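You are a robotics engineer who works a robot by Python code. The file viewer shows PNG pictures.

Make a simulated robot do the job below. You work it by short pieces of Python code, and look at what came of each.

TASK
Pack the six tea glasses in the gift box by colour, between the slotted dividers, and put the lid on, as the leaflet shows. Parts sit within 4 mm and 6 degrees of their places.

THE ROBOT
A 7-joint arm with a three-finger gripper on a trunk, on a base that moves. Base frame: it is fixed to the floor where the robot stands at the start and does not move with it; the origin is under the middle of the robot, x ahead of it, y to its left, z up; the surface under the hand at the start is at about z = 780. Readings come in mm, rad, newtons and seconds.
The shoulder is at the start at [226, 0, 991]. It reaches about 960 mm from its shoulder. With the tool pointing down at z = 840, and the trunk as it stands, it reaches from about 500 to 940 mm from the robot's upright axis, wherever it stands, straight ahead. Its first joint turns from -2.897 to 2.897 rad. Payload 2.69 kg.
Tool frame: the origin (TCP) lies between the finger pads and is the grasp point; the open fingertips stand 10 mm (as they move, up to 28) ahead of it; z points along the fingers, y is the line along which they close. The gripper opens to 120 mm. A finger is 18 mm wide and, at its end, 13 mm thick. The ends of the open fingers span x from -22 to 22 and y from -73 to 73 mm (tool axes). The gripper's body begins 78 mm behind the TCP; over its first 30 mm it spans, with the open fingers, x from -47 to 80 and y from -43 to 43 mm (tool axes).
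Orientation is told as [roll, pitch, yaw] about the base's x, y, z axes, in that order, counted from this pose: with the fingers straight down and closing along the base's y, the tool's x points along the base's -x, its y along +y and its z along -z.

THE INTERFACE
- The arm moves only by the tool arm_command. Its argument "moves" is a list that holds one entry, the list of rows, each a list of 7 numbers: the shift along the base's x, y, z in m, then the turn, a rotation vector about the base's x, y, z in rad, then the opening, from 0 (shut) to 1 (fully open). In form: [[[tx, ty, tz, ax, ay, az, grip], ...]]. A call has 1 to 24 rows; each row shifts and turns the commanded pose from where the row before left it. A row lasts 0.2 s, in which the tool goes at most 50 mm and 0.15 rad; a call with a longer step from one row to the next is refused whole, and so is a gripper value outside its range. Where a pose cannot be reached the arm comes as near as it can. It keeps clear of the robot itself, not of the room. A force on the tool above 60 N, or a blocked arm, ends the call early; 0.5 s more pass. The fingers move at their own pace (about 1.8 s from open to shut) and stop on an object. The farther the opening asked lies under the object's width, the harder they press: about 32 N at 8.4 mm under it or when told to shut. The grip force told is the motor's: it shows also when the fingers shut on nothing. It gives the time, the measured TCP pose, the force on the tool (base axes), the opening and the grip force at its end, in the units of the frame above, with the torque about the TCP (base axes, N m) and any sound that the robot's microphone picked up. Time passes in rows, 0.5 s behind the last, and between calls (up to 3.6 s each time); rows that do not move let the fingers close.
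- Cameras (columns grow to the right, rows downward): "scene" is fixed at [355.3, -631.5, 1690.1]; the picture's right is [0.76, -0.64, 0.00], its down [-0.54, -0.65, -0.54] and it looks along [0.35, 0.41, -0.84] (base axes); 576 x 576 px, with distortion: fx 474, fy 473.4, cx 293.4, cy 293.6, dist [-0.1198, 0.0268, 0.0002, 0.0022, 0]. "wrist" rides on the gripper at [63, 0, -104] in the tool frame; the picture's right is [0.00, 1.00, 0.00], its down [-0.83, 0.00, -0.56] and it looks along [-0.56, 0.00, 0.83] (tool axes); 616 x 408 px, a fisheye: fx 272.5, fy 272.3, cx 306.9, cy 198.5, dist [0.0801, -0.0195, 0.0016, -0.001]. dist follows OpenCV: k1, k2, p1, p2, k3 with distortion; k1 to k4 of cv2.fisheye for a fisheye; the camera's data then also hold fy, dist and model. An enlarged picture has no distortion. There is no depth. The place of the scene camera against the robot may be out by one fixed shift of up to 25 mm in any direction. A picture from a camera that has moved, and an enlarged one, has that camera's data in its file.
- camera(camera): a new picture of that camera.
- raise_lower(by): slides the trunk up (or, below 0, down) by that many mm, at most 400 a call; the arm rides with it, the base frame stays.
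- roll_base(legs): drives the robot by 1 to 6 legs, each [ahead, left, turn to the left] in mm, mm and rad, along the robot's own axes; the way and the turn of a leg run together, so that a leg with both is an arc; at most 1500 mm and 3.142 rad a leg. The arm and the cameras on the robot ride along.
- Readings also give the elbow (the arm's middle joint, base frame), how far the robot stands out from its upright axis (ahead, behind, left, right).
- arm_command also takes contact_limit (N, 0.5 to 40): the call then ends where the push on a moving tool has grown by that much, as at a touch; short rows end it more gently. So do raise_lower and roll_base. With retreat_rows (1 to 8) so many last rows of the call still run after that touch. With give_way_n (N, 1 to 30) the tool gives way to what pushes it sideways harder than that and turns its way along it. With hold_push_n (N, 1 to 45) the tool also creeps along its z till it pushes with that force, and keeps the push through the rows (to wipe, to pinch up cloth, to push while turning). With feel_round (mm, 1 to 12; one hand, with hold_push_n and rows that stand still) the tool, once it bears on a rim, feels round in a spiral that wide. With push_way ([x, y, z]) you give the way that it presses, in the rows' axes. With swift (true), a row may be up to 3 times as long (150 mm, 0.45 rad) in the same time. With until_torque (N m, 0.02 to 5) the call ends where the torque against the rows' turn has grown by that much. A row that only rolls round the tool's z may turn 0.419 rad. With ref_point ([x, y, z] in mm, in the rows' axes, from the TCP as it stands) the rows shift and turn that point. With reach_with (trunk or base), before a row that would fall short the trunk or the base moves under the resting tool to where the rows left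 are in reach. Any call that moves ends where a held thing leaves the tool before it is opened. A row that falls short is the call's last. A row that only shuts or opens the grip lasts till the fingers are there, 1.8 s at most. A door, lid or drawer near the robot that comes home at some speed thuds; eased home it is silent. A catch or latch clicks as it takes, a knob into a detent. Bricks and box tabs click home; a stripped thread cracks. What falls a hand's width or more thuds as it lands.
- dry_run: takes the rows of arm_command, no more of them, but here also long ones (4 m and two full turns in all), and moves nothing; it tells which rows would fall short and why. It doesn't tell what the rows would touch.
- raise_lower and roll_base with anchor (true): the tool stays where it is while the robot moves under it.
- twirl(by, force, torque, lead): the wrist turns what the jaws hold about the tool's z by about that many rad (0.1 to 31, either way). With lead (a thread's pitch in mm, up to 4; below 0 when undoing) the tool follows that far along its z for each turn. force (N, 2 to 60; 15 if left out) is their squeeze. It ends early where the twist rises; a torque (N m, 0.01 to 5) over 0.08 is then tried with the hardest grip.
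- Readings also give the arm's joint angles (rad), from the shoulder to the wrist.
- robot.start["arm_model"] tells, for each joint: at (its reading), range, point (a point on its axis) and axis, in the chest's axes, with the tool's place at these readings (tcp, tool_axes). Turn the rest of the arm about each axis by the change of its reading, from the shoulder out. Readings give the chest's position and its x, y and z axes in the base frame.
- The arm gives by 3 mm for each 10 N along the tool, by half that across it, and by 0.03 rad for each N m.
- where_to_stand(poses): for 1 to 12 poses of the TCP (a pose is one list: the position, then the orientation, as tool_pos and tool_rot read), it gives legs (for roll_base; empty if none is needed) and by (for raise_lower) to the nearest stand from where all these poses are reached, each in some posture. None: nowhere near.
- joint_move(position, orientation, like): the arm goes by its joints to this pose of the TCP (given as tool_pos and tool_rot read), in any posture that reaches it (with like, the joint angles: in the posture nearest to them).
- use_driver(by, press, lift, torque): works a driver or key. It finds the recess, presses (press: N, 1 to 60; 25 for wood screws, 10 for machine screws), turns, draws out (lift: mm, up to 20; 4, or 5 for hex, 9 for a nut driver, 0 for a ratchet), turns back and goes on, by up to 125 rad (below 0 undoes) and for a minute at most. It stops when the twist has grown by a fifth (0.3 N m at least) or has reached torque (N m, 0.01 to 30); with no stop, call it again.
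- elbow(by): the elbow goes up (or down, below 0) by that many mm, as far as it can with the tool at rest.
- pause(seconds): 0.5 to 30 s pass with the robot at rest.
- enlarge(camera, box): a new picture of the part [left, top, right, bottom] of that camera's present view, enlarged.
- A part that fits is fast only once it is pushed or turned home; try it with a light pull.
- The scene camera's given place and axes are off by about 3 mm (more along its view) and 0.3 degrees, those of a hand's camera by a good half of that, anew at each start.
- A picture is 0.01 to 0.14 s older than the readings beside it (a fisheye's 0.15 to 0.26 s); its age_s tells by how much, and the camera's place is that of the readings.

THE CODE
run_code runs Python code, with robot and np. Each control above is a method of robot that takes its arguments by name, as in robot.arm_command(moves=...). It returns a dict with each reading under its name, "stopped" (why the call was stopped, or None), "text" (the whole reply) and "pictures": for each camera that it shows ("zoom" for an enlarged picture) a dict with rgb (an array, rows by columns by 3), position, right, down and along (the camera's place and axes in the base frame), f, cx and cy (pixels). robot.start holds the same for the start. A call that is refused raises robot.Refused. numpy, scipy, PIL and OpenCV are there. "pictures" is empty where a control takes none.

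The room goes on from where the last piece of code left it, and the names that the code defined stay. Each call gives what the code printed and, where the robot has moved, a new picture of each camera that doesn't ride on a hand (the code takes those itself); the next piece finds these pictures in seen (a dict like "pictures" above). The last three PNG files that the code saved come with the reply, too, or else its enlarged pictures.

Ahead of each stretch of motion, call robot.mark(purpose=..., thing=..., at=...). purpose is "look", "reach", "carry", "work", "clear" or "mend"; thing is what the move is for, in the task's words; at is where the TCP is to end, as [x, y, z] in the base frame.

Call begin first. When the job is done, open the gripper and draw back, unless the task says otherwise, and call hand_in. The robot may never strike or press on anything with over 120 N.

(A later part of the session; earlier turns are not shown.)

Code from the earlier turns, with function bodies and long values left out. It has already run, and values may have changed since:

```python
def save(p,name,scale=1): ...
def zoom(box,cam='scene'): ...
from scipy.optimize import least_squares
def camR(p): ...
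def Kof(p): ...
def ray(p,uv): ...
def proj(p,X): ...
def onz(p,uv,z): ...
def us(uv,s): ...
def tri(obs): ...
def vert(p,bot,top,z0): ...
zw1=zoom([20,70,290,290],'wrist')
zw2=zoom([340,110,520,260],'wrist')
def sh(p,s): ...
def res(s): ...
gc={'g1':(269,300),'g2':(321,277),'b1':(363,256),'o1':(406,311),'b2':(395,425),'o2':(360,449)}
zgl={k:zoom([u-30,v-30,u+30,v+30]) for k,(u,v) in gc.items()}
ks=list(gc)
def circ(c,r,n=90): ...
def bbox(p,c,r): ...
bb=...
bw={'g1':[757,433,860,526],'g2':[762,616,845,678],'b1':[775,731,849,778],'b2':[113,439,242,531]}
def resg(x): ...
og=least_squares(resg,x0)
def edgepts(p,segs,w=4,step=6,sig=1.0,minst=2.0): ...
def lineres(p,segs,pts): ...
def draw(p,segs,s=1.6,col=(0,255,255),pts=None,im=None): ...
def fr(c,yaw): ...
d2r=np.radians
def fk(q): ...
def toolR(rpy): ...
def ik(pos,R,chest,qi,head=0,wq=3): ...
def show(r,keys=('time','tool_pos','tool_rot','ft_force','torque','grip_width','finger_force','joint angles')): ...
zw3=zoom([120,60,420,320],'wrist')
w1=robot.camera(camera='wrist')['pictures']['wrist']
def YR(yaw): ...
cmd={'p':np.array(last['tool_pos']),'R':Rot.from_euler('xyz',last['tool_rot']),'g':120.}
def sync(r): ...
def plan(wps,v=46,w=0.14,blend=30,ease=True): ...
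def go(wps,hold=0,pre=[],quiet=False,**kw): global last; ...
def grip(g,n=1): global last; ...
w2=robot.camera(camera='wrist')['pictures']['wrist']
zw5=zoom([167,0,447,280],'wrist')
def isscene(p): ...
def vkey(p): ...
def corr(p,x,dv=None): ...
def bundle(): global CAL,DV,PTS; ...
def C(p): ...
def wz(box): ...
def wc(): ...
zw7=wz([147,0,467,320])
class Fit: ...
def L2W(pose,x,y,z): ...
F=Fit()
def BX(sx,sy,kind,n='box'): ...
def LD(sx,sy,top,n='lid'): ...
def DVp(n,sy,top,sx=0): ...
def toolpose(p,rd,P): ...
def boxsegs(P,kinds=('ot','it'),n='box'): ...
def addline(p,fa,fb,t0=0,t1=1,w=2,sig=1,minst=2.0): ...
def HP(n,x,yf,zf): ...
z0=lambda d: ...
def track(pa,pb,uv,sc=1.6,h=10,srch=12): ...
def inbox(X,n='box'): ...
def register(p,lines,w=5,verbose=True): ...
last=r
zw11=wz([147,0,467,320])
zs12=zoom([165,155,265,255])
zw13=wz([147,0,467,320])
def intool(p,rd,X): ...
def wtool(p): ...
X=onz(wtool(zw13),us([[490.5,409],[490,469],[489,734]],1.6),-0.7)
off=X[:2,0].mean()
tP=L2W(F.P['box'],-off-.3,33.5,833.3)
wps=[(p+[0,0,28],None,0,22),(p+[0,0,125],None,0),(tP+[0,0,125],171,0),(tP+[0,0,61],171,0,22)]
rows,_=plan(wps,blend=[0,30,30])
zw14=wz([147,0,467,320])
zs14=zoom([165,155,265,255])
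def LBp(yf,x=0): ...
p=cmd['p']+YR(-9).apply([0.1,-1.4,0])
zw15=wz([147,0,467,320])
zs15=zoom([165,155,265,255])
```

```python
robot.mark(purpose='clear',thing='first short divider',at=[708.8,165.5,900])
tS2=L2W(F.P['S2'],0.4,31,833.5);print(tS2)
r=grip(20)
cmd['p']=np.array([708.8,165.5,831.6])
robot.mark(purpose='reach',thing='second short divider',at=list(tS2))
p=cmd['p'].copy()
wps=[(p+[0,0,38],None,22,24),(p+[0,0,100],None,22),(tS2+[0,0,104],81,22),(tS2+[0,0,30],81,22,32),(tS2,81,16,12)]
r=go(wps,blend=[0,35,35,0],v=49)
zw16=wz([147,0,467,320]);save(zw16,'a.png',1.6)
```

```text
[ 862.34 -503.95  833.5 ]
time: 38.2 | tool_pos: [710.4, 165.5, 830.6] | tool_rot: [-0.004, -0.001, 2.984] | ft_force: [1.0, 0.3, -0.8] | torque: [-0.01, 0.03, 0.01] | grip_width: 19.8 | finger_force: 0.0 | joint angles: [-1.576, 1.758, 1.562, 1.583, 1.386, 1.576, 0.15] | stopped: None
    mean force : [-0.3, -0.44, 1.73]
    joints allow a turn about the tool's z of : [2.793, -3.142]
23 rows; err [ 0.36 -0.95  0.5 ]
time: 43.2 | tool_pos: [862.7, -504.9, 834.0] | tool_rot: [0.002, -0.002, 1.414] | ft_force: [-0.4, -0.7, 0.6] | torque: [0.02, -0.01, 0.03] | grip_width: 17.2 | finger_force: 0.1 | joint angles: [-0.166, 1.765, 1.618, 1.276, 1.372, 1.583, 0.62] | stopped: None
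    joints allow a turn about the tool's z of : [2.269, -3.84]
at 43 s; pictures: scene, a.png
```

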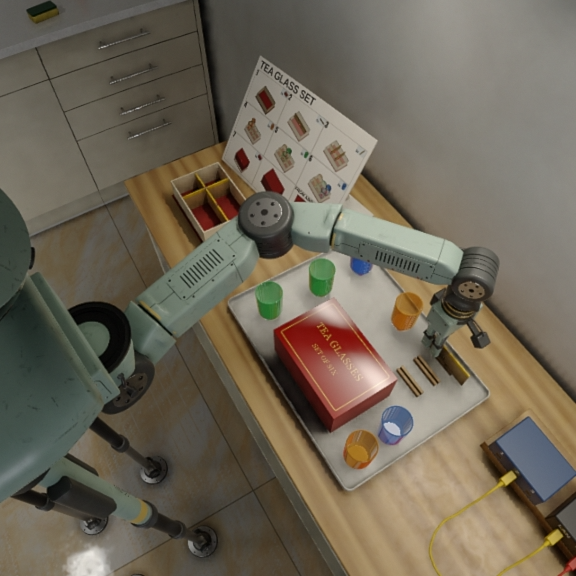

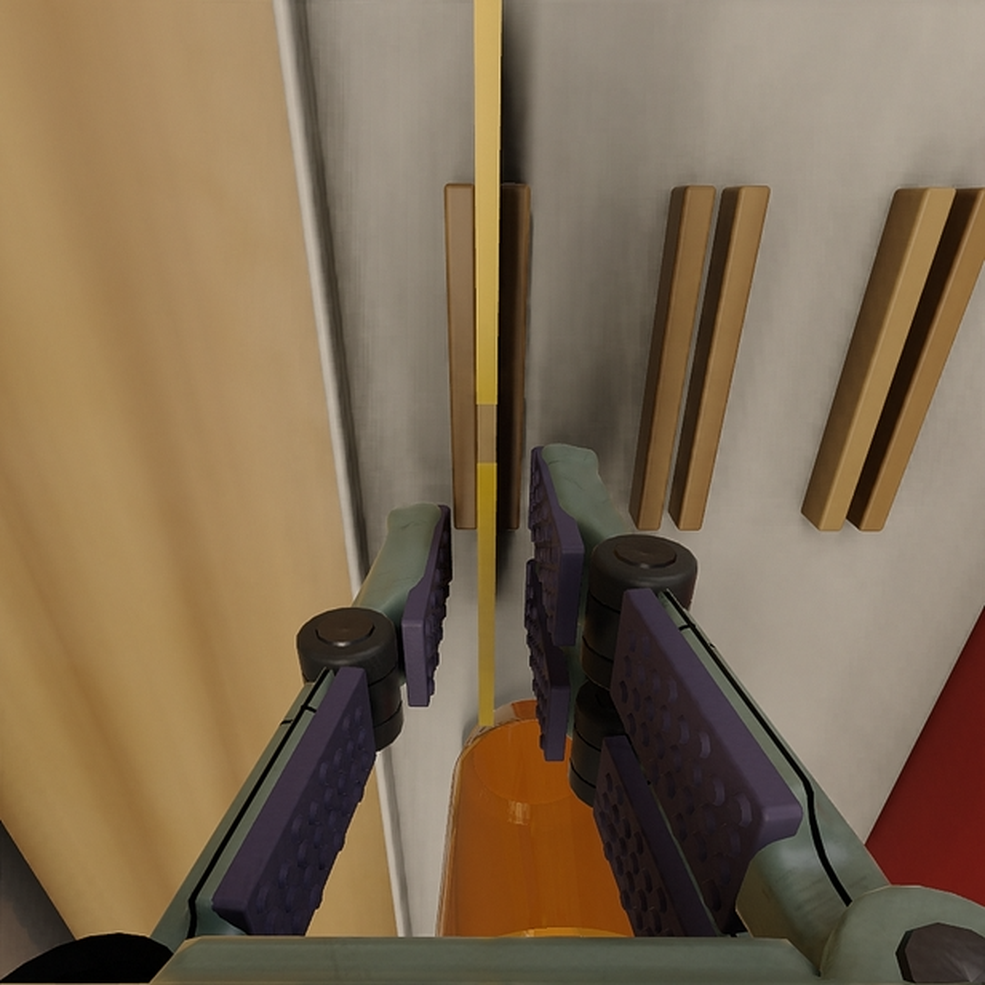

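```python
r=grip(0); gS2=r
zw17=wz([147,0,467,320])
for u in ([490.5,409],[490,469]): print(track(zw13,zw17,u,h=7,srch=8))
tP=L2W(F.P['box'],-31.6,-33.9,833.3);print(tP)
robot.mark(purpose='carry',thing='second short divider',at=list(tP))
p=cmd['p'].copy()
wps=[(p+[0,0,28],None,0,22),(p+[0,0,130],None,0),(tP+[0,0,125],171,0),(tP+[0,0,61],171,0,22)]
r=go(wps,blend=[0,25,30],hold=2)
zw18=wz([147,0,467,320]);save(zw18,'a.png',1.6)
zs18=zoom([165,155,265,255]);save(zs18,'b.png',1.6)
```

```text
time: 44.1 | tool_pos: [862.7, -504.9, 834.0] | tool_rot: [0.002, -0.002, 1.414] | ft_force: [-0.4, 0.0, -0.8] | torque: [-0.04, -0.02, -0.04] | grip_width: 3.0 | finger_force: 29.0 | joint angles: [-0.166, 1.765, 1.618, 1.276, 1.372, 1.583, 0.62] | stopped: None
    mean force : [0.08, -0.11, 0.0]
    joints allow a turn about the tool's z of : [2.269, -3.84]
(array([ 0.4, -4.4]), np.float32(0.9899299))
(array([ 0.4, -4. ]), np.float32(0.9835977))
[698.18  98.95 833.3 ]
23 rows; err [-2.08 -0.95 -0.6 ]
time: 48.8 | tool_pos: [696.1, 98.0, 893.7] | tool_rot: [0.003, -0.002, 2.98] | ft_force: [0.1, 0.0, -0.4] | torque: [0.01, -0.04, 0.01] | grip_width: 3.0 | finger_force: 29.5 | joint angles: [-1.602, 1.841, 1.44, 1.74, 1.279, 1.653, -0.003] | stopped: None
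    mean force : [0.32, 0.0, -0.16]
    joints allow a turn about the tool's z of : [2.967, -1.222]
at 49 s; pictures: scene, a.png, b.png
```

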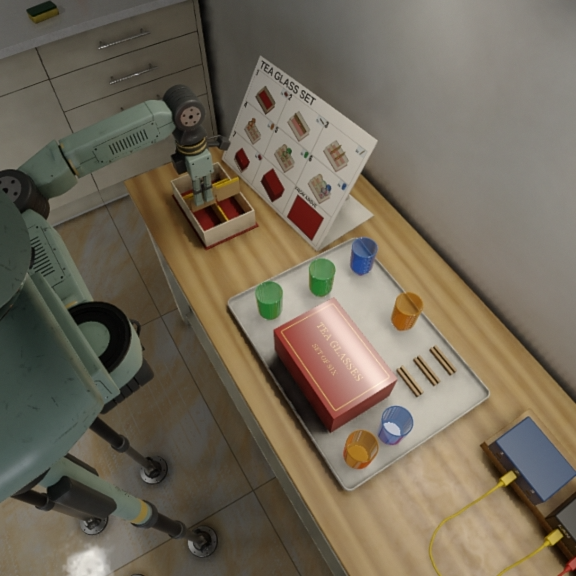

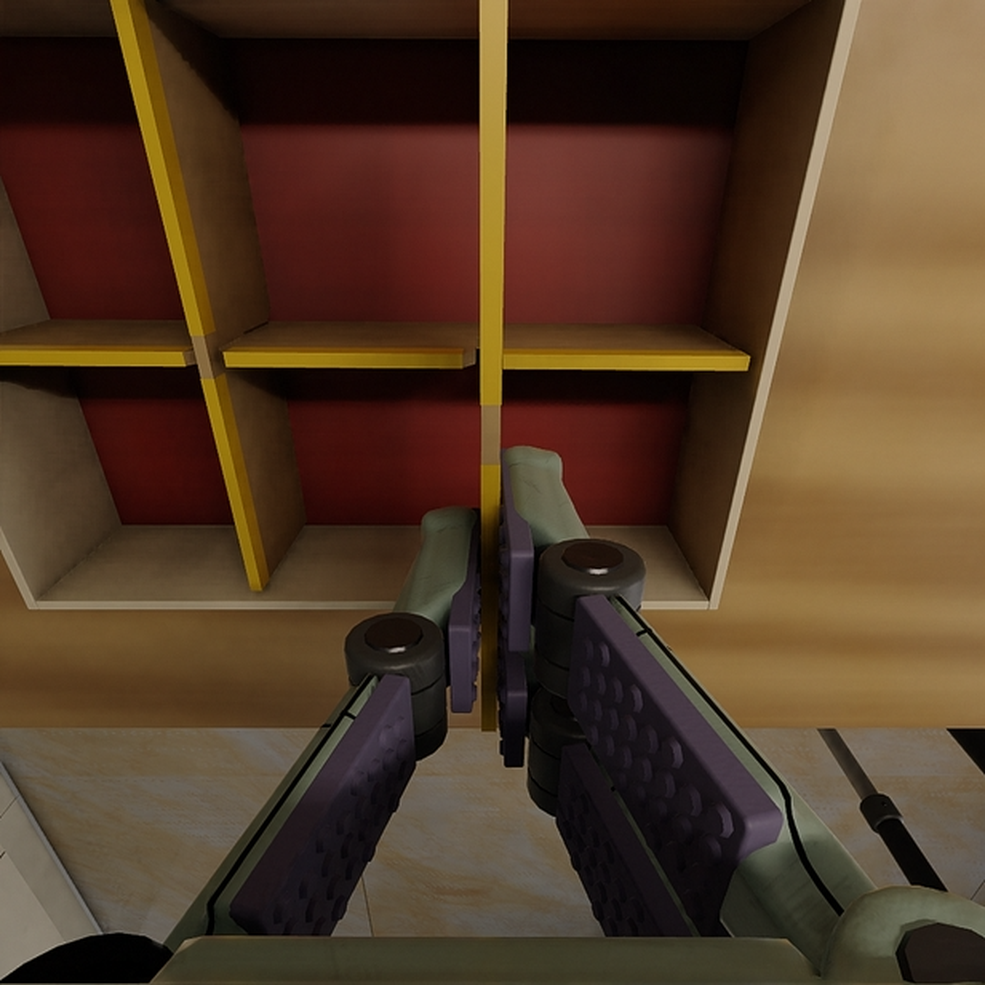

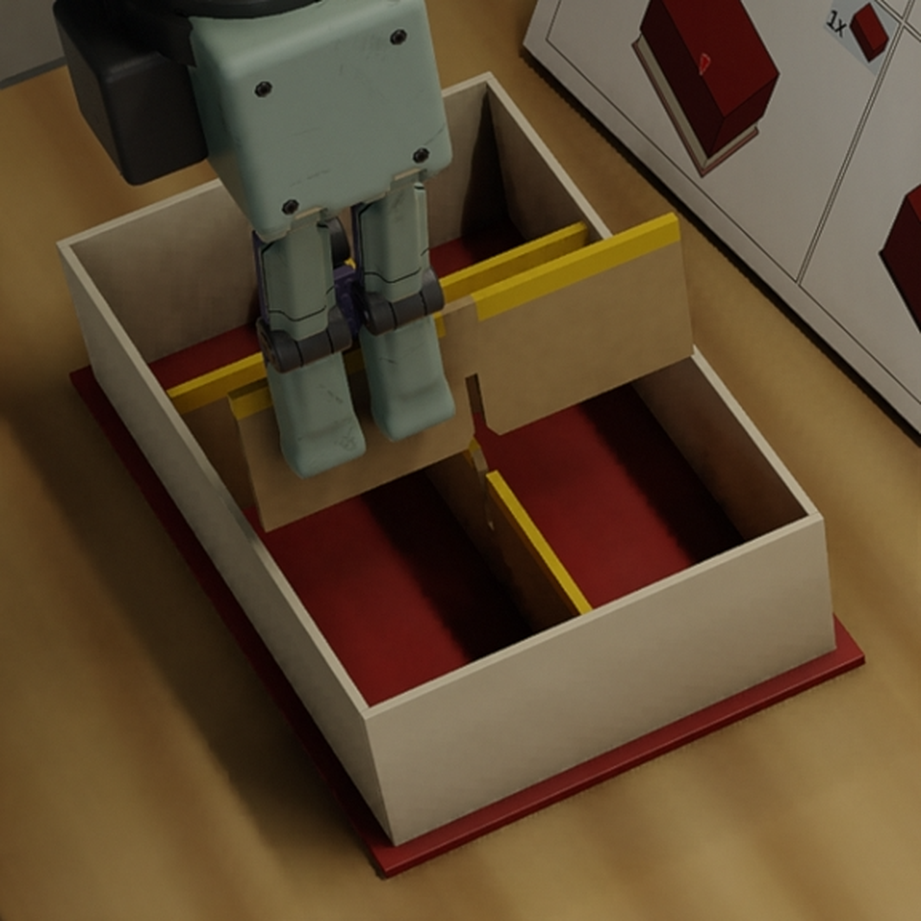

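```python
for u in ([55,242],[364,717],[822,516],[489,72]): print(track(zs14 if u[0]!=489 else zs12,zs18,u,h=6,srch=5))
F.par('box2',F.P['box']+[.2,0,-.1],[.3,.3,.2])
for u,a in (([27,609],(-1,1,'ot')),([36,601],(-1,1,'it')),([718,609],(-1,-1,'ot')),([710,602],(-1,-1,'it')),([122,524],(-1,1,'ib')),([667,526],(-1,-1,'ib')),([748,40],(1,-1,'ib'))): F.pt(zw18,u,BX(*a,'box2'))
F.par('H2',[728.5,94,895,81,0,0],[9,9,9,3,.4,.4])
F.pt(zw18,[491.5,405],HP('H2',0,lambda d:-d[4],z0));F.pt(zw18,[491,465],HP('H2',0,lambda d:d[4],z0));F.pt(zw18,[489,731],HP('H2',0,lambda d:d[1],z0))
F.pt(zs18,[265,532],HP('H2',-1.5,lambda d:d[1],lambda d:-d[2]));F.pt(zs18,[693,355],HP('H2',-1.5,lambda d:-d[1],lambda d:-d[2]));F.pt(zs18,[673,212.5],HP('H2',1.5,lambda d:-d[1],z0));F.pt(zs18,[229,394],HP('H2',1.5,lambda d:d[1],z0))
F.solve(verbose=['cal','box','box2','H2',vkey(zw18)])
print('short bottom ends',inbox(HP('H2',0,lambda d:d[1],lambda d:-d[2])(F.P),'box2'),inbox(HP('H2',0,lambda d:-d[1],lambda d:-d[2])(F.P),'box2'))
print('long',inbox(onz(F.cam(zw18),us([[463,362],[749,365],[224,360]],1.6),833.9),'box2'))
```

```text
(array([ 0.4, -0.4]), np.float32(0.979147))
(array([ 0. , -0.4]), np.float32(0.996134))
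(array([ 0. , -0.4]), np.float32(0.99827826))
(array([ 0.8, -0.4]), np.float32(0.9961915))
cost 55.1 n 461 outliers []
cal [ -5.94 -12.8    6.81   2.77   3.47   0.17  -0.12  -0.07   0.02   0.95  -3.55   1.18] +- [1.42 1.31 1.94 0.95 1.13 1.31 0.49 0.9  1.22 1.44 1.43 1.37]
box [734.87 127.56  -8.93] +- [0.42 0.44 0.08]
box2 [734.78 127.32  -9.03] +- [0.28 0.29 0.12]
view [ 0.41  0.74 -0.22 -1.03  0.79 -0.03] +- [0.4  0.48 0.4  1.35 1.34 1.3 ]
H2 [729.37  93.38 894.4   80.8    0.14  -0.31] +- [0.33 0.36 1.52 0.21 0.2  0.35]
short bottom ends [-64.46 -33.9  844.69] [ 64.2  -34.29 844.37]
long [[ -0.43 -27.77 833.9 ]
 [ -0.95 -97.12 833.9 ]
 [ -0.1   29.73 833.9 ]]
at 49 s; pictures: none, as the robot has not moved
```

```python
p=cmd['p']+YR(-9).apply([-0.4,0.9,0]); p2=p+YR(-9).apply([-1.1,-.2,0])
r=go([(p+[0,0,-2],171.1,0,2),(p+[0,0,-12],None,0,3),(p2+[0,0,-55],None,0,5),(p2+[0,0,-62],None,0,2)],blend=0,ease=False,contact_limit=4)
zw19=wz([147,0,467,320]);save(zw19,'a.png',1.6)
zs19=zoom([165,155,265,255]);save(zs19,'b.png',1.6)
```

```text
17 rows; err [ 1.4  -0.28  0.3 ]
time: 53.0 | tool_pos: [698.2, 99.6, 832.6] | tool_rot: [0.001, -0.003, 2.989] | ft_force: [0.1, -0.3, -0.2] | torque: [0.01, -0.06, -0.02] | grip_width: 3.0 | finger_force: 29.0 | joint angles: [-1.607, 1.77, 1.529, 1.787, 1.367, 1.569, -0.03] | stopped: stopped in row 17: the force on the tool changed by as much as was asked; the commanded pose now lies on the row's line, as far along as the tool got
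    joints allow a turn about the tool's z of : [2.967, -2.443]
    stopped in row 17 : the force on the tool changed by as much as was asked; the commanded pose now lies on the row's line, as far along as the tool got
at 53 s; pictures: scene, a.png, b.png
```

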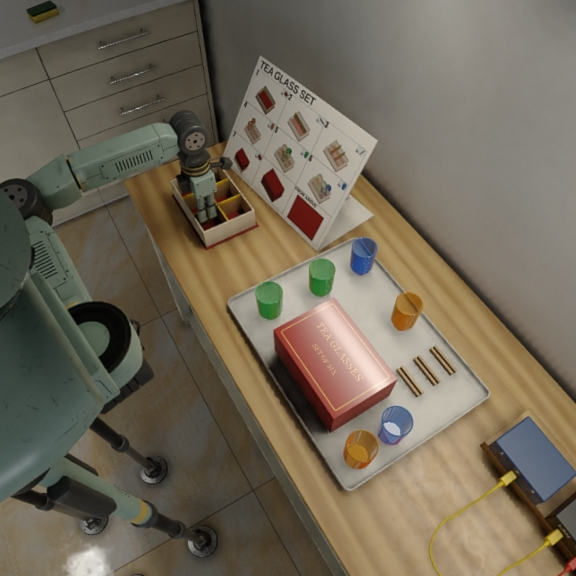

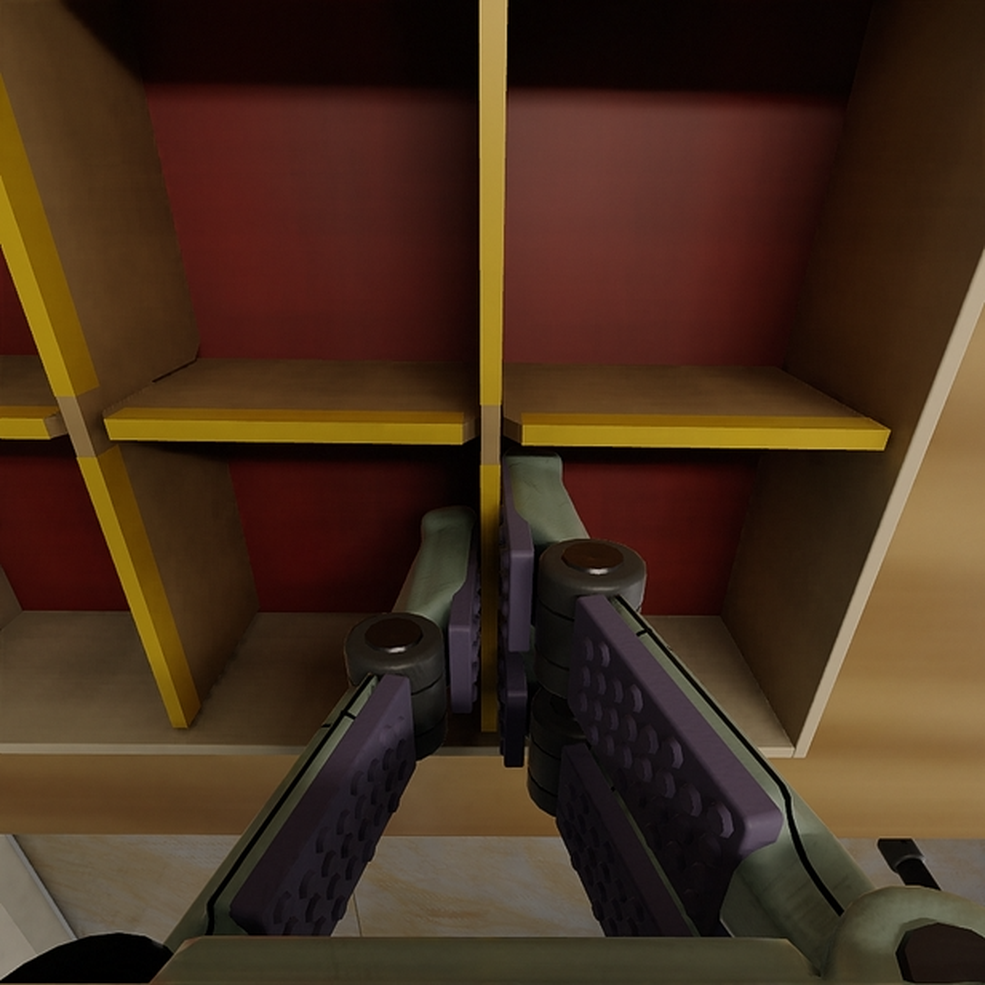

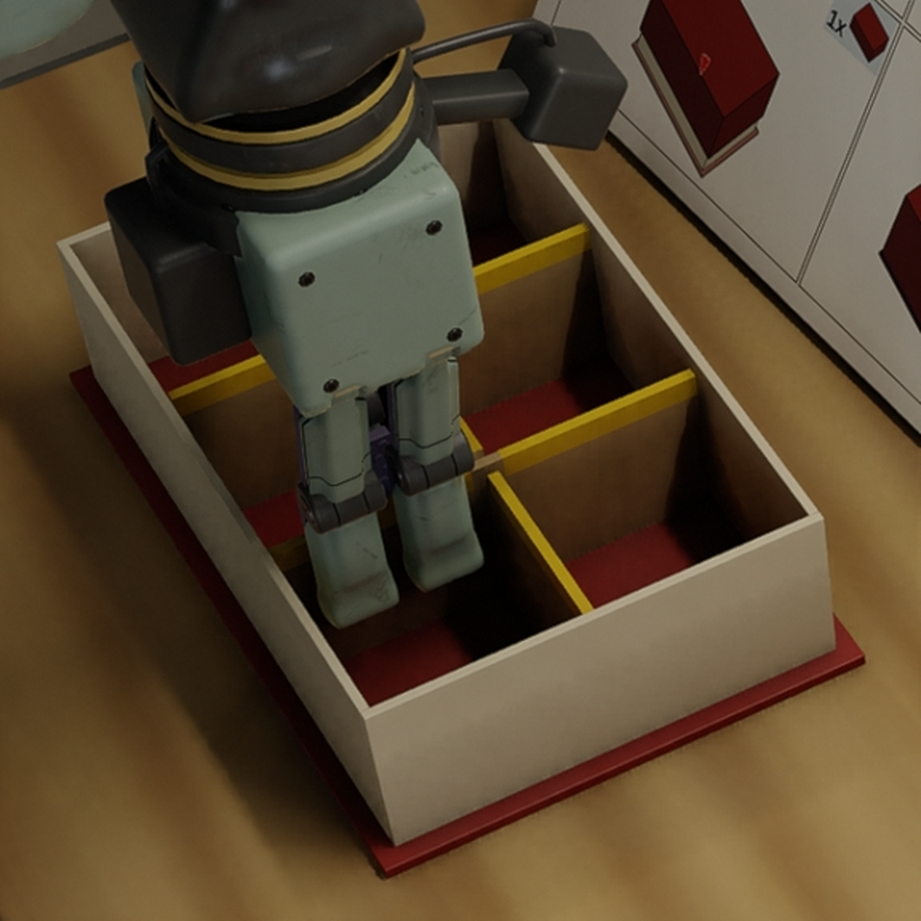

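```python
def onax(p,uv,ax,val):
    d=ray(p,uv);o_=np.array(p['position']);return o_+d*((val-o_[ax])/d[:,ax])[:,None]
for w_,p,u in ((3.1,zw7,[[501,450],[512,551],[533,551],[594,557],[643,570]]),(17,zw16,[[534,449],[560,543],[583,543],[647,552],[695,565]]),(22,zw11,[[547,449],[577,545],[600,545],[663,551],[712,565]]),(25.5,zw5,[[564,503],[604,615],[631,615],[708,622],[768,637]]),(120,zw2,[[448,291],[768,535],[810,535]]),(120,w1,[[697,222],[787,322],[805,322],[843,313]])):
    print(w_,onax(wtool(p),us(u,1.6),0,22)[:,1:].ravel())
print(onax(wtool(zw2),us([[448,291],[405,447],[384,512],[347,637],[768,535],[655,722]],1.6),1,60))
bw3={'g1':[819,131,969,291],'g2':[726,435,847,538],'b1':[683,620,785,694],'o1':[385,571,492,652]}
zgl={k:zoom([u-30,v-30,u+30,v+30]) for k,(u,v) in gc.items()} if 0 else zgl
cs_={k:F.cam(zgl[k]) for k in ks};c1=F.cam(zw1);c3=F.cam(zw3);c2=F.cam(w2)
def resg(x):
    out=[]
    for i,k in enumerate(ks):
        c=[x[2*i],x[2*i+1],x[12]]
        out+=list((bbox(cs_[k],c,x[13])-bb[k])*0.22)
        if k in bw: out+=list((bbox(c1,c,x[13])-us(bw[k],1.6))*0.4)
        if k in bw3: out+=list((bbox(c3,c,x[13])-us(bw3[k],1.6))*0.4)
    return out
og=least_squares(resg,og.x);print(og.x[12:],np.abs(og.fun).max())
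G={k:og.x[2*i:2*i+2].copy() for i,k in enumerate(ks)};ZR=og.x[12]
for k,(u,v) in gc.items():
    z=zoom([u-30,v-30,u+30,v+30]);u0=np.array([(bb[k][0]+bb[k][2])/2,(bb[k][1]+bb[k][3])/2]);d,m=track(zgl[k],z,u0,sc=1,h=150,srch=10)
    dd=(onz(cs_[k],u0+d,ZR)-onz(cs_[k],u0,ZR))[0][:2];G[k]+=dd;print(k,G[k],dd,m)
```

```text
3.1 [  1.85  24.9    2.85 -20.77   5.89 -20.73  14.49 -22.52  20.72 -26.33]
17 [  8.63  25.68  10.04 -18.05  13.46 -18.01  22.39 -20.84  28.3  -24.78]
22 [ 11.31  25.74  12.49 -18.69  15.89 -18.64  24.79 -20.49  30.69 -24.75]
25.5 [ 12.57  25.35  14.02 -18.55  17.41 -18.51  26.64 -20.34  32.86 -24.22]
120 [ 59.27   8.32  61.54 -37.47  64.42 -37.44]
120 [ 59.01   7.85  57.15 -42.87  61.8  -42.86  75.34 -39.4 ]
[[ 21.49  60.     9.69]
 [  4.08  60.     8.85]
 [ -4.38  60.     9.11]
 [-22.05  60.     8.9 ]
 [ 23.03  60.   -39.12]
 [  5.66  60.   -37.93]]
[865.58  28.97] 0.6598538601775659
g1 [ 655.57 -207.39] [ 0.33 -0.19] 0.99924403
g2 [ 780.98 -234.29] [ 0.35 -0.03] 0.99771357
b1 [ 894.09 -250.57] [0.39 0.06] 0.9987844
o1 [ 860.92 -414.82] [0.49 0.01] 0.99794984
b2 [ 661.31 -569.47] [ 0.59 -0.17] 0.9971862
o2 [ 581.79 -560.6 ] [ 0.6  -0.26] 0.997886
at 53 s; pictures: 106_zoom.png, 107_zoom.png, 108_zoom.png
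```

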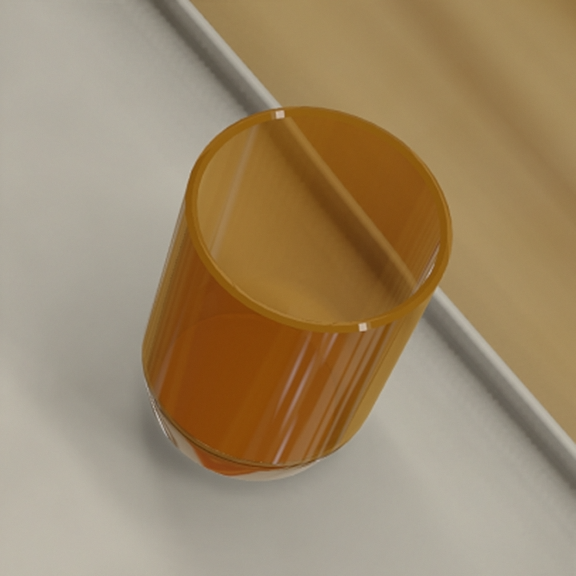

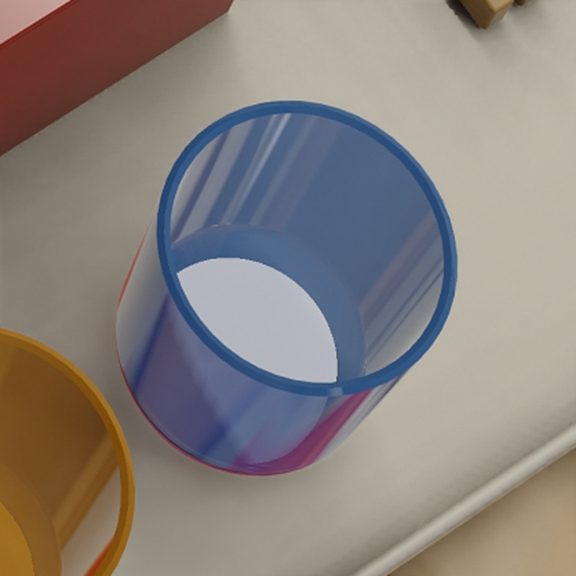

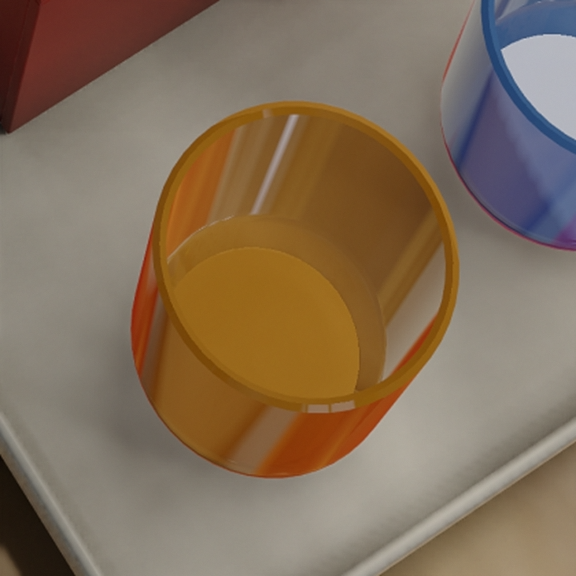

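```python
robot.mark(purpose='clear',thing='second short divider',at=[698,99.6,900])
r=grip(22)
cmd['p']=np.array([697.9,99.8,832.7]);cmd['R']=YR(171.1)
YG=126
tg=np.r_[G['o1'],870.]
robot.mark(purpose='reach',thing='first orange glass',at=list(tg))
p=cmd['p'].copy()
wps=[(p+[0,0,38],None,24,26),(p+[0,0,105],None,34),(tg+[0,0,70],YG,78),(tg+[0,0,28],YG,78,30),(tg,YG,74,14)]
r=go(wps,blend=[0,35,30,0],v=49,hold=1)
zw20=wz([147,0,467,320]);save(draw(corr(zw20,F.P['cal']),[(a,b) for a,b in zip(circ(np.r_[G['o1'],ZR],29,36),np.roll(circ(np.r_[G['o1'],ZR],29,36),1,0))]),'a.png')
```

```text
time: 53.7 | tool_pos: [698.2, 99.6, 832.5] | tool_rot: [0.001, -0.003, 2.989] | ft_force: [-0.2, 1.2, 0.2] | torque: [0.0, -0.02, 0.0] | grip_width: 21.8 | finger_force: 0.1 | joint angles: [-1.607, 1.77, 1.529, 1.787, 1.367, 1.569, -0.03] | stopped: None
    mean force : [0.2, 0.08, -0.03]
    joints allow a turn about the tool's z of : [2.967, -2.443]
19 rows; err [-1.82 -0.08  1.3 ]
time: 57.9 | tool_pos: [859.1, -414.9, 871.3] | tool_rot: [0.001, -0.005, 2.201] | ft_force: [-0.5, -0.7, 0.6] | torque: [0.05, 0.02, -0.03] | grip_width: 74.3 | finger_force: 0.1 | joint angles: [-0.391, 1.868, 1.607, 1.436, 1.272, 1.578, -0.098] | stopped: None
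    joints allow a turn about the tool's z of : [3.142, -2.967]
at 58 s; pictures: scene, a.png
```

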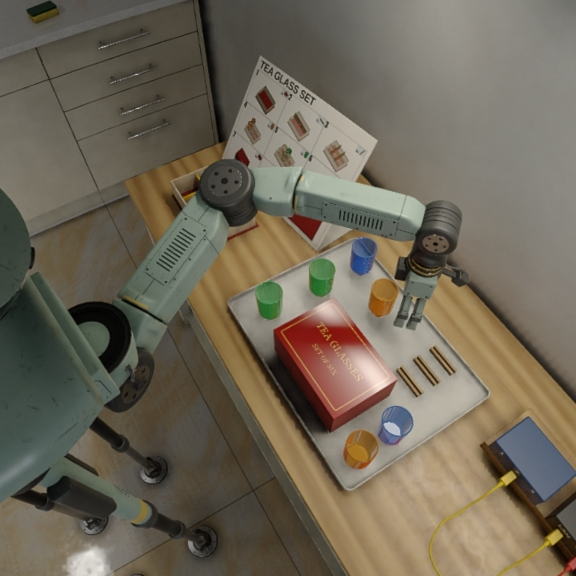

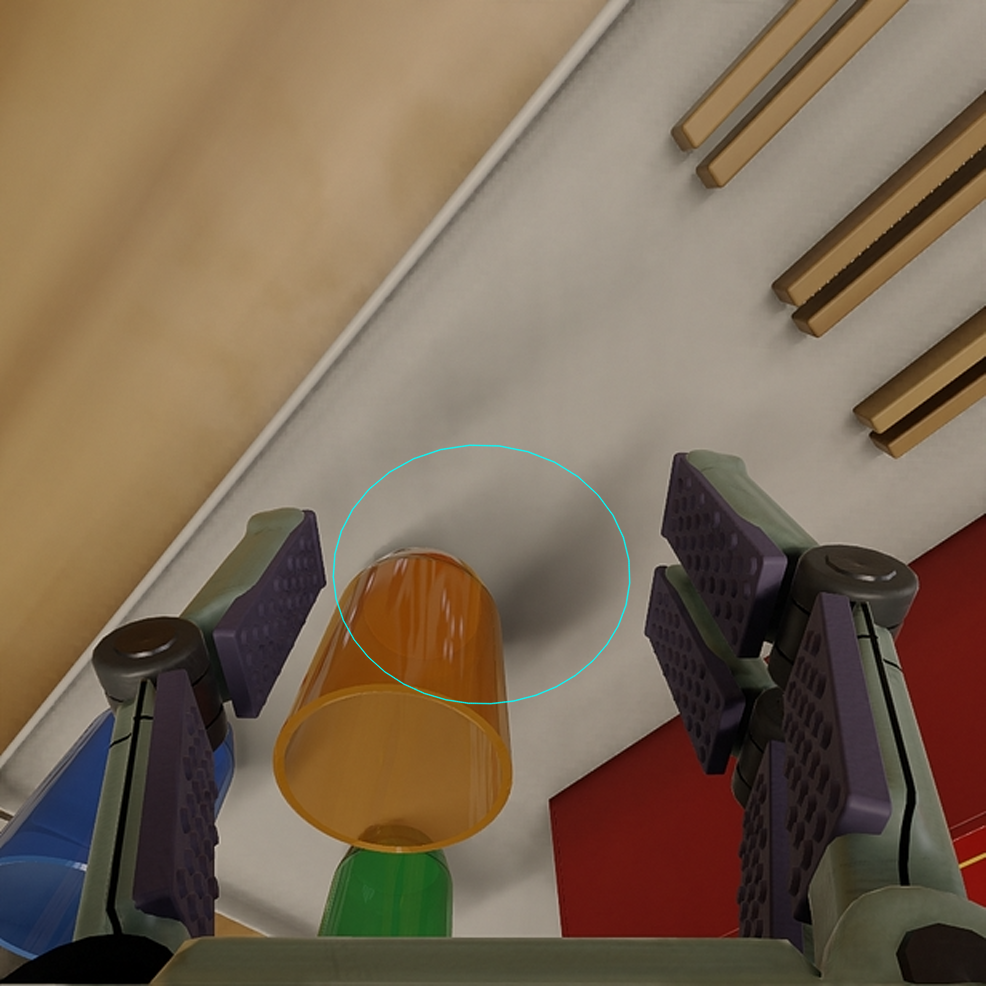

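```python
print(last['text'])
def fitrim(obs,c0,z=None):
    def f(x): return np.concatenate([(bbox(p,[x[0],x[1],ZR if z is None else z],29)-b)*wgt for p,b,wgt in obs])
    s=least_squares(f,c0);return s.x,s.fun
print(fitrim([(corr(zw20,F.P['cal']),us([273,685,513,853],1.6),.35)],[845,-360]))
for k,(u,v) in gc.items():
    if k=='o1': continue
    z=zoom([u-30,v-30,u+30,v+30]);u0=np.array([(bb[k][0]+bb[k][2])/2,(bb[k][1]+bb[k][3])/2]);print(k,track(zgl[k],z,u0,sc=1,h=150,srch=10))
zo=zoom([353,267,413,327]);save(zo,'a.png')
save(zoom([220,225,500,505]),'b.png',1.5)
```

```text
time: 57.9
tool_pos: [859.1, -414.9, 871.3]
tool_rot: [0.001, -0.005, 2.201]
ft_force: [-0.5, -0.7, 0.6]
torque: [0.05, 0.02, -0.03]
grip_width: 74.3
finger_force: 0.1
joint angles: [-0.391, 1.868, 1.607, 1.436, 1.272, 1.578, -0.098]
elbow: [644.8, -123.2, 1092.3]
joints allow a turn about the tool's z of: [3.142, -2.967]
trunk travel left (down, up): [-568.0, 46.0]
robot x, y, heading: [87.4, -223.2, 0.002]
stands out: [830.0, 306.0, 306.0, 306.0]
chest position: [216.2, -222.6, 990.5]
chest axes: [[1.0, 0.0014, 0.0], [-0.0014, 1.0, 0.0], [0.0, 0.0, 1.0]]
(array([ 847.12, -359.53]), array([-0.06, -0.06,  0.06,  0.11]))
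g1 (array([ 1.75, -0.25]), np.float32(0.99537355))
g2 (array([ 1.25, -0.75]), np.float32(0.9900777))
b1 (array([ 0.75, -0.75]), np.float32(0.9569194))
b2 (array([ 2.75, -1.25]), np.float32(0.9958946))
o2 (array([ 3.25, -1.  ]), np.float32(0.997753))
at 58 s; pictures: a.png, b.png
```

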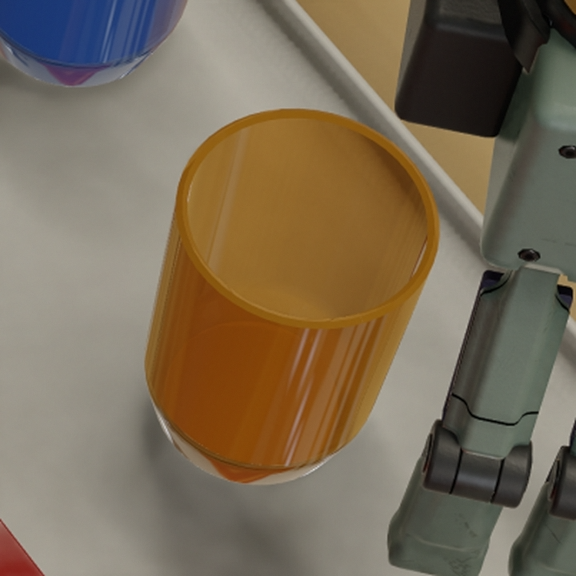

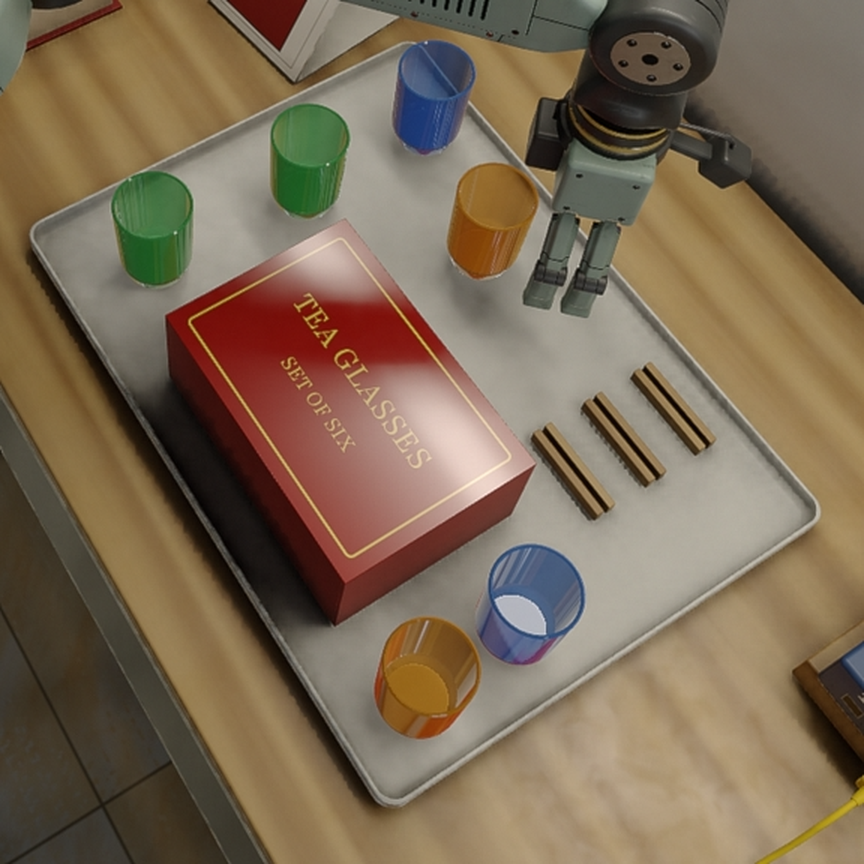

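```python
c,e=fitrim([(corr(zw20,F.P['cal']),us([273,685,513,853],1.6),.35),(F.cam(zo),np.array([176,108,440,329]),.22)],[845,-360]);print(c,e);G['o1']=c
tg=np.r_[G['o1'],869.5]
robot.mark(purpose='reach',thing='first orange glass',at=list(tg))
tx=toolR([0,0,d2r(YG)])[:,0]
cmd['p']=cmd['p']+[-.8,0,.6]
r=go([(tg+tx*42,None,82,20),(tg,None,76,16)],blend=12,hold=1)
def rimpic(k,name='a.png'):
    z=wz([147,0,467,320]);cc=circ(np.r_[G[k],ZR],29,36);save(draw(corr(z,F.P['cal']),list(zip(cc,np.roll(cc,1,0))),s=1.2),name);return z
zw21=rimpic('o1')
```

```text
[ 847.12 -358.72] [-0.39  0.45 -0.39  0.45  0.12  0.46  0.22  0.45]
6 rows; err [-0.72 -0.48  0.4 ]
time: 59.5 | tool_pos: [846.4, -359.2, 869.9] | tool_rot: [0.0, 0.002, 2.198] | ft_force: [-0.3, -0.3, -0.1] | torque: [-0.01, -0.04, 0.03] | grip_width: 76.1 | finger_force: 0.1 | joint angles: [-0.55, 1.874, 1.581, 1.564, 1.267, 1.564, -0.068] | stopped: None
    joints allow a turn about the tool's z of : [2.967, -2.967]
at 59 s; pictures: scene, a.png
```

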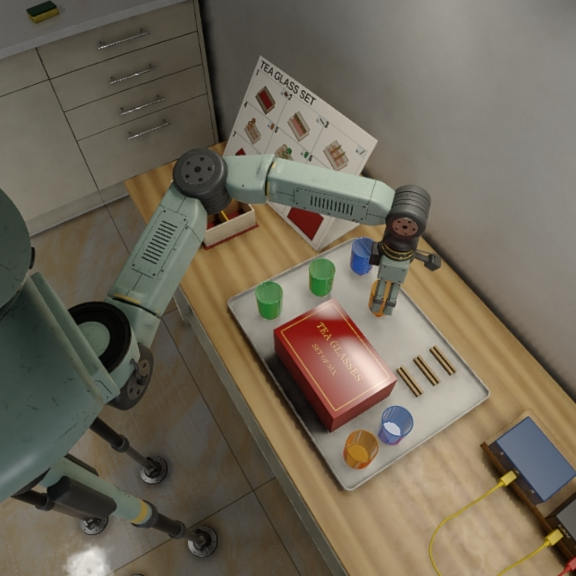

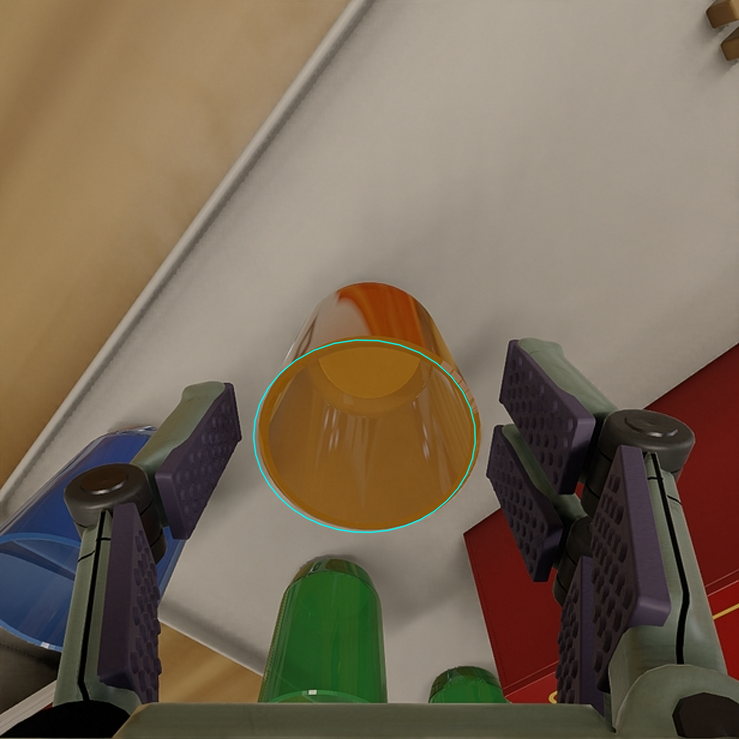

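```python
r=grip(55.5)
zw22=wz([147,0,467,320]);save(zw22,'c.png',1.2)
assert r['finger_force']>3
def cell(ix,iy,z=869.): return L2W(F.P['box2'],33.5*ix,66.9*iy,z)
tP=cell(1,1);print(tP)
robot.mark(purpose='carry',thing='first orange glass',at=list(tP))
p=cmd['p'].copy()
wps=[(p+[0,0,112],None,None,40),(tP+[0,0,110],YG,None),(tP+[0,0,62],YG,None,20)]
r=go(wps,blend=[25,30],hold=2)
zw23=wz([147,0,467,320]);save(zw23,'a.png',1.6)
zs23=zoom([165,145,265,245]);save(zs23,'b.png',1.6)
```

```text
time: 60.2 | tool_pos: [846.3, -359.3, 869.9] | tool_rot: [0.0, 0.002, 2.198] | ft_force: [-0.1, 0.2, 0.6] | torque: [0.0, -0.01, 0.01] | grip_width: 56.2 | finger_force: 3.4 | joint angles: [-0.55, 1.874, 1.581, 1.564, 1.267, 1.564, -0.068] | stopped: None
    mean force : [0.27, 0.12, -0.14]
    joints allow a turn about the tool's z of : [2.967, -2.967]
[778.36 188.13 869.  ]
20 rows; err [ 1.44  0.47 -1.7 ]
time: 64.3 | tool_pos: [779.8, 188.6, 929.3] | tool_rot: [0.0, 0.002, 2.198] | ft_force: [0.3, -0.3, -1.6] | torque: [0.02, -0.02, 0.0] | grip_width: 56.2 | finger_force: 3.7 | joint angles: [-1.316, 1.813, 1.44, 1.147, 1.4, 1.787, 1.079] | stopped: None
    mean force : [0.34, -0.31, -1.33]
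    joints allow a turn about the tool's z of : [1.92, -4.014]
at 64 s; pictures: scene, c.png, a.png, b.png
```

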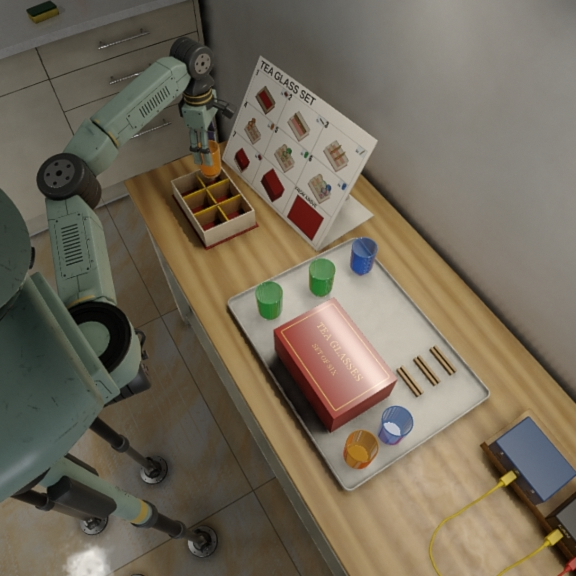

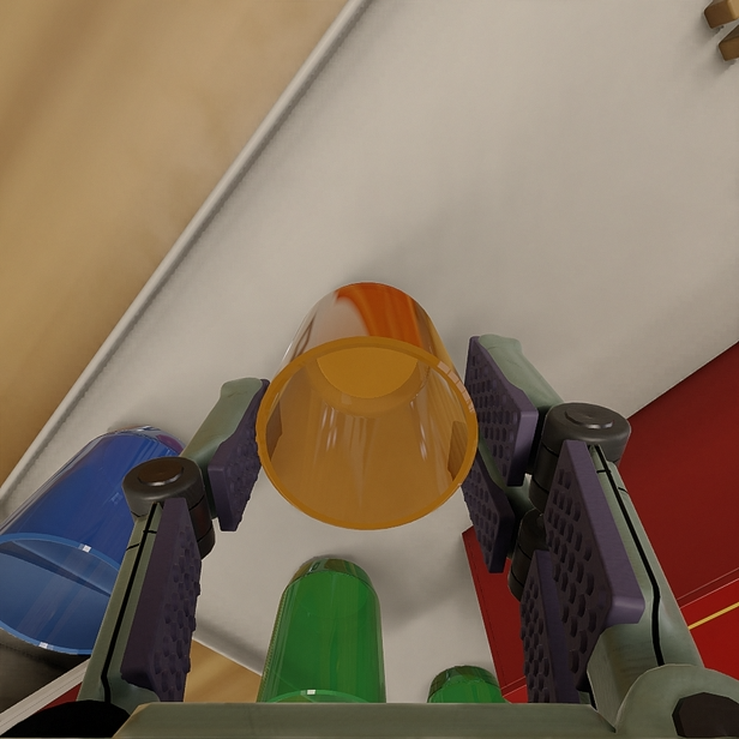

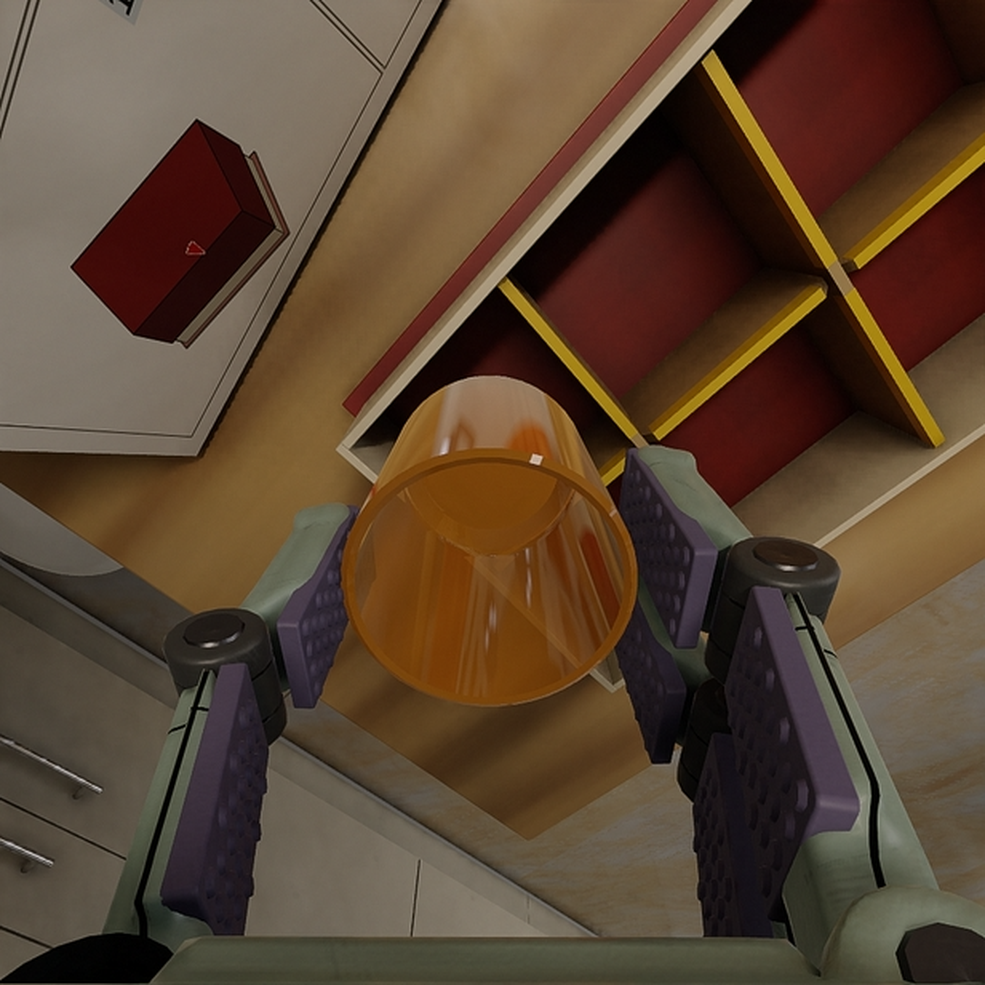

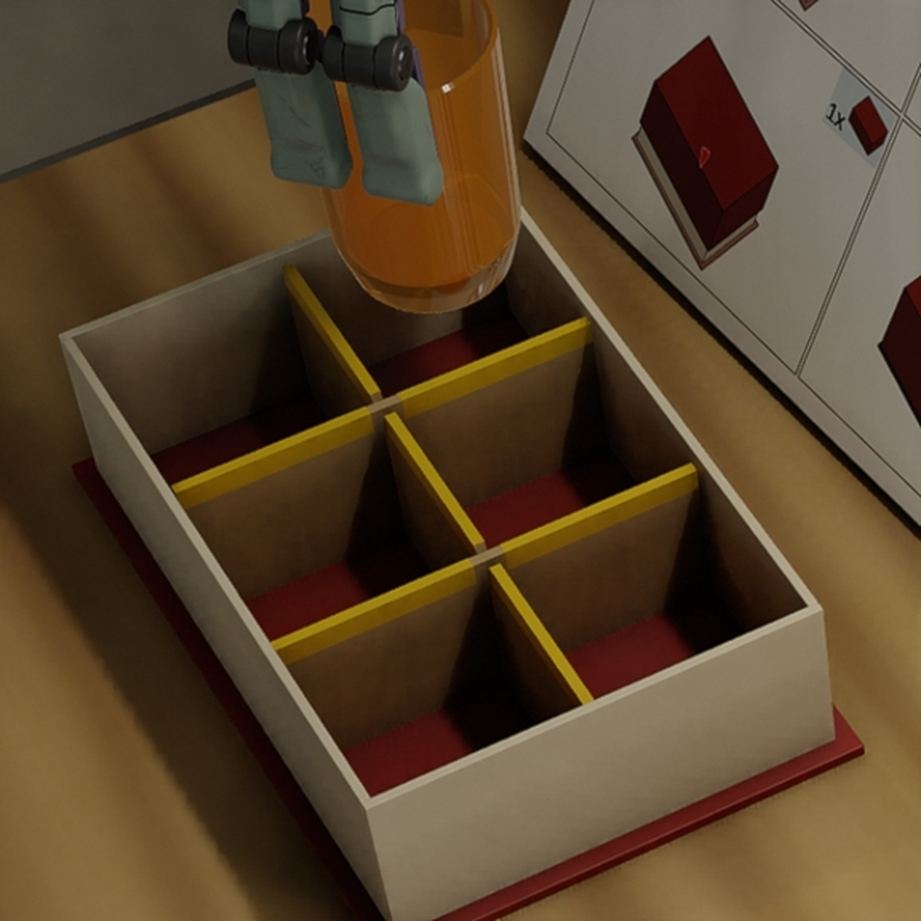

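```python
def rim_in_tool(p,b,sc=1.6,r=28.6):
    s=least_squares(lambda x:bbox(wtool(p),x,r)-us(b,sc),[0,0,4.]);return s.x,s.fun
print(rim_in_tool(zw23,[342,448,638,706]),rim_in_tool(zw23,[342,448,638,706],r=29))
cc=corr(zw23,F.P['cal']);print(inbox(onz(cc,us([[337,449],[613,692]],1.6),837.7),'box2'),inbox(onz(cc,us([[841,278],[504,284],[707,58]],1.6),834),'box2'),inbox(last['tool_pos'],'box2'))
p=cmd['p']+[-.4,0,0]
r=go([(np.r_[p[:2],873],None,None,5),(np.r_[p[:2],865.3],None,None,2)],blend=0,ease=False,contact_limit=14,hold=2)
zw24=wz([147,0,467,320]);save(zw24,'a.png',1.6)
zs24=zoom([165,145,265,245]);save(zs24,'b.png',1.6)
```

```text
(array([ 0.68, -0.24,  3.38]), array([-0.01,  0.01,  0.01, -0.02])) (array([-0.2 , -0.24,  4.88]), array([-0.01,  0.01,  0.01, -0.02]))
[[ 67.57 100.22 837.7 ]
 [-68.83 100.05 837.7 ]] [[ -0.63 -34.73 834.  ]
 [ 63.35  32.27 834.  ]
 [ 63.52 -34.18 834.  ]] [ 34.85  67.59 929.3 ]
18 rows; err [-0.36 -0.03  2.  ]
time: 68.1 | tool_pos: [777.6, 188.1, 867.3] | tool_rot: [-0.001, 0.002, 2.2] | ft_force: [0.6, 0.3, 3.4] | torque: [-0.02, 0.01, 0.0] | grip_width: 55.9 | finger_force: 3.0 | joint angles: [-1.351, 1.731, 1.487, 1.236, 1.445, 1.7, 1.044] | stopped: None
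    mean force : [0.28, 0.2, 2.94]
    joints allow a turn about the tool's z of : [1.92, -4.014]
at 68 s; pictures: scene, a.png, b.png
```

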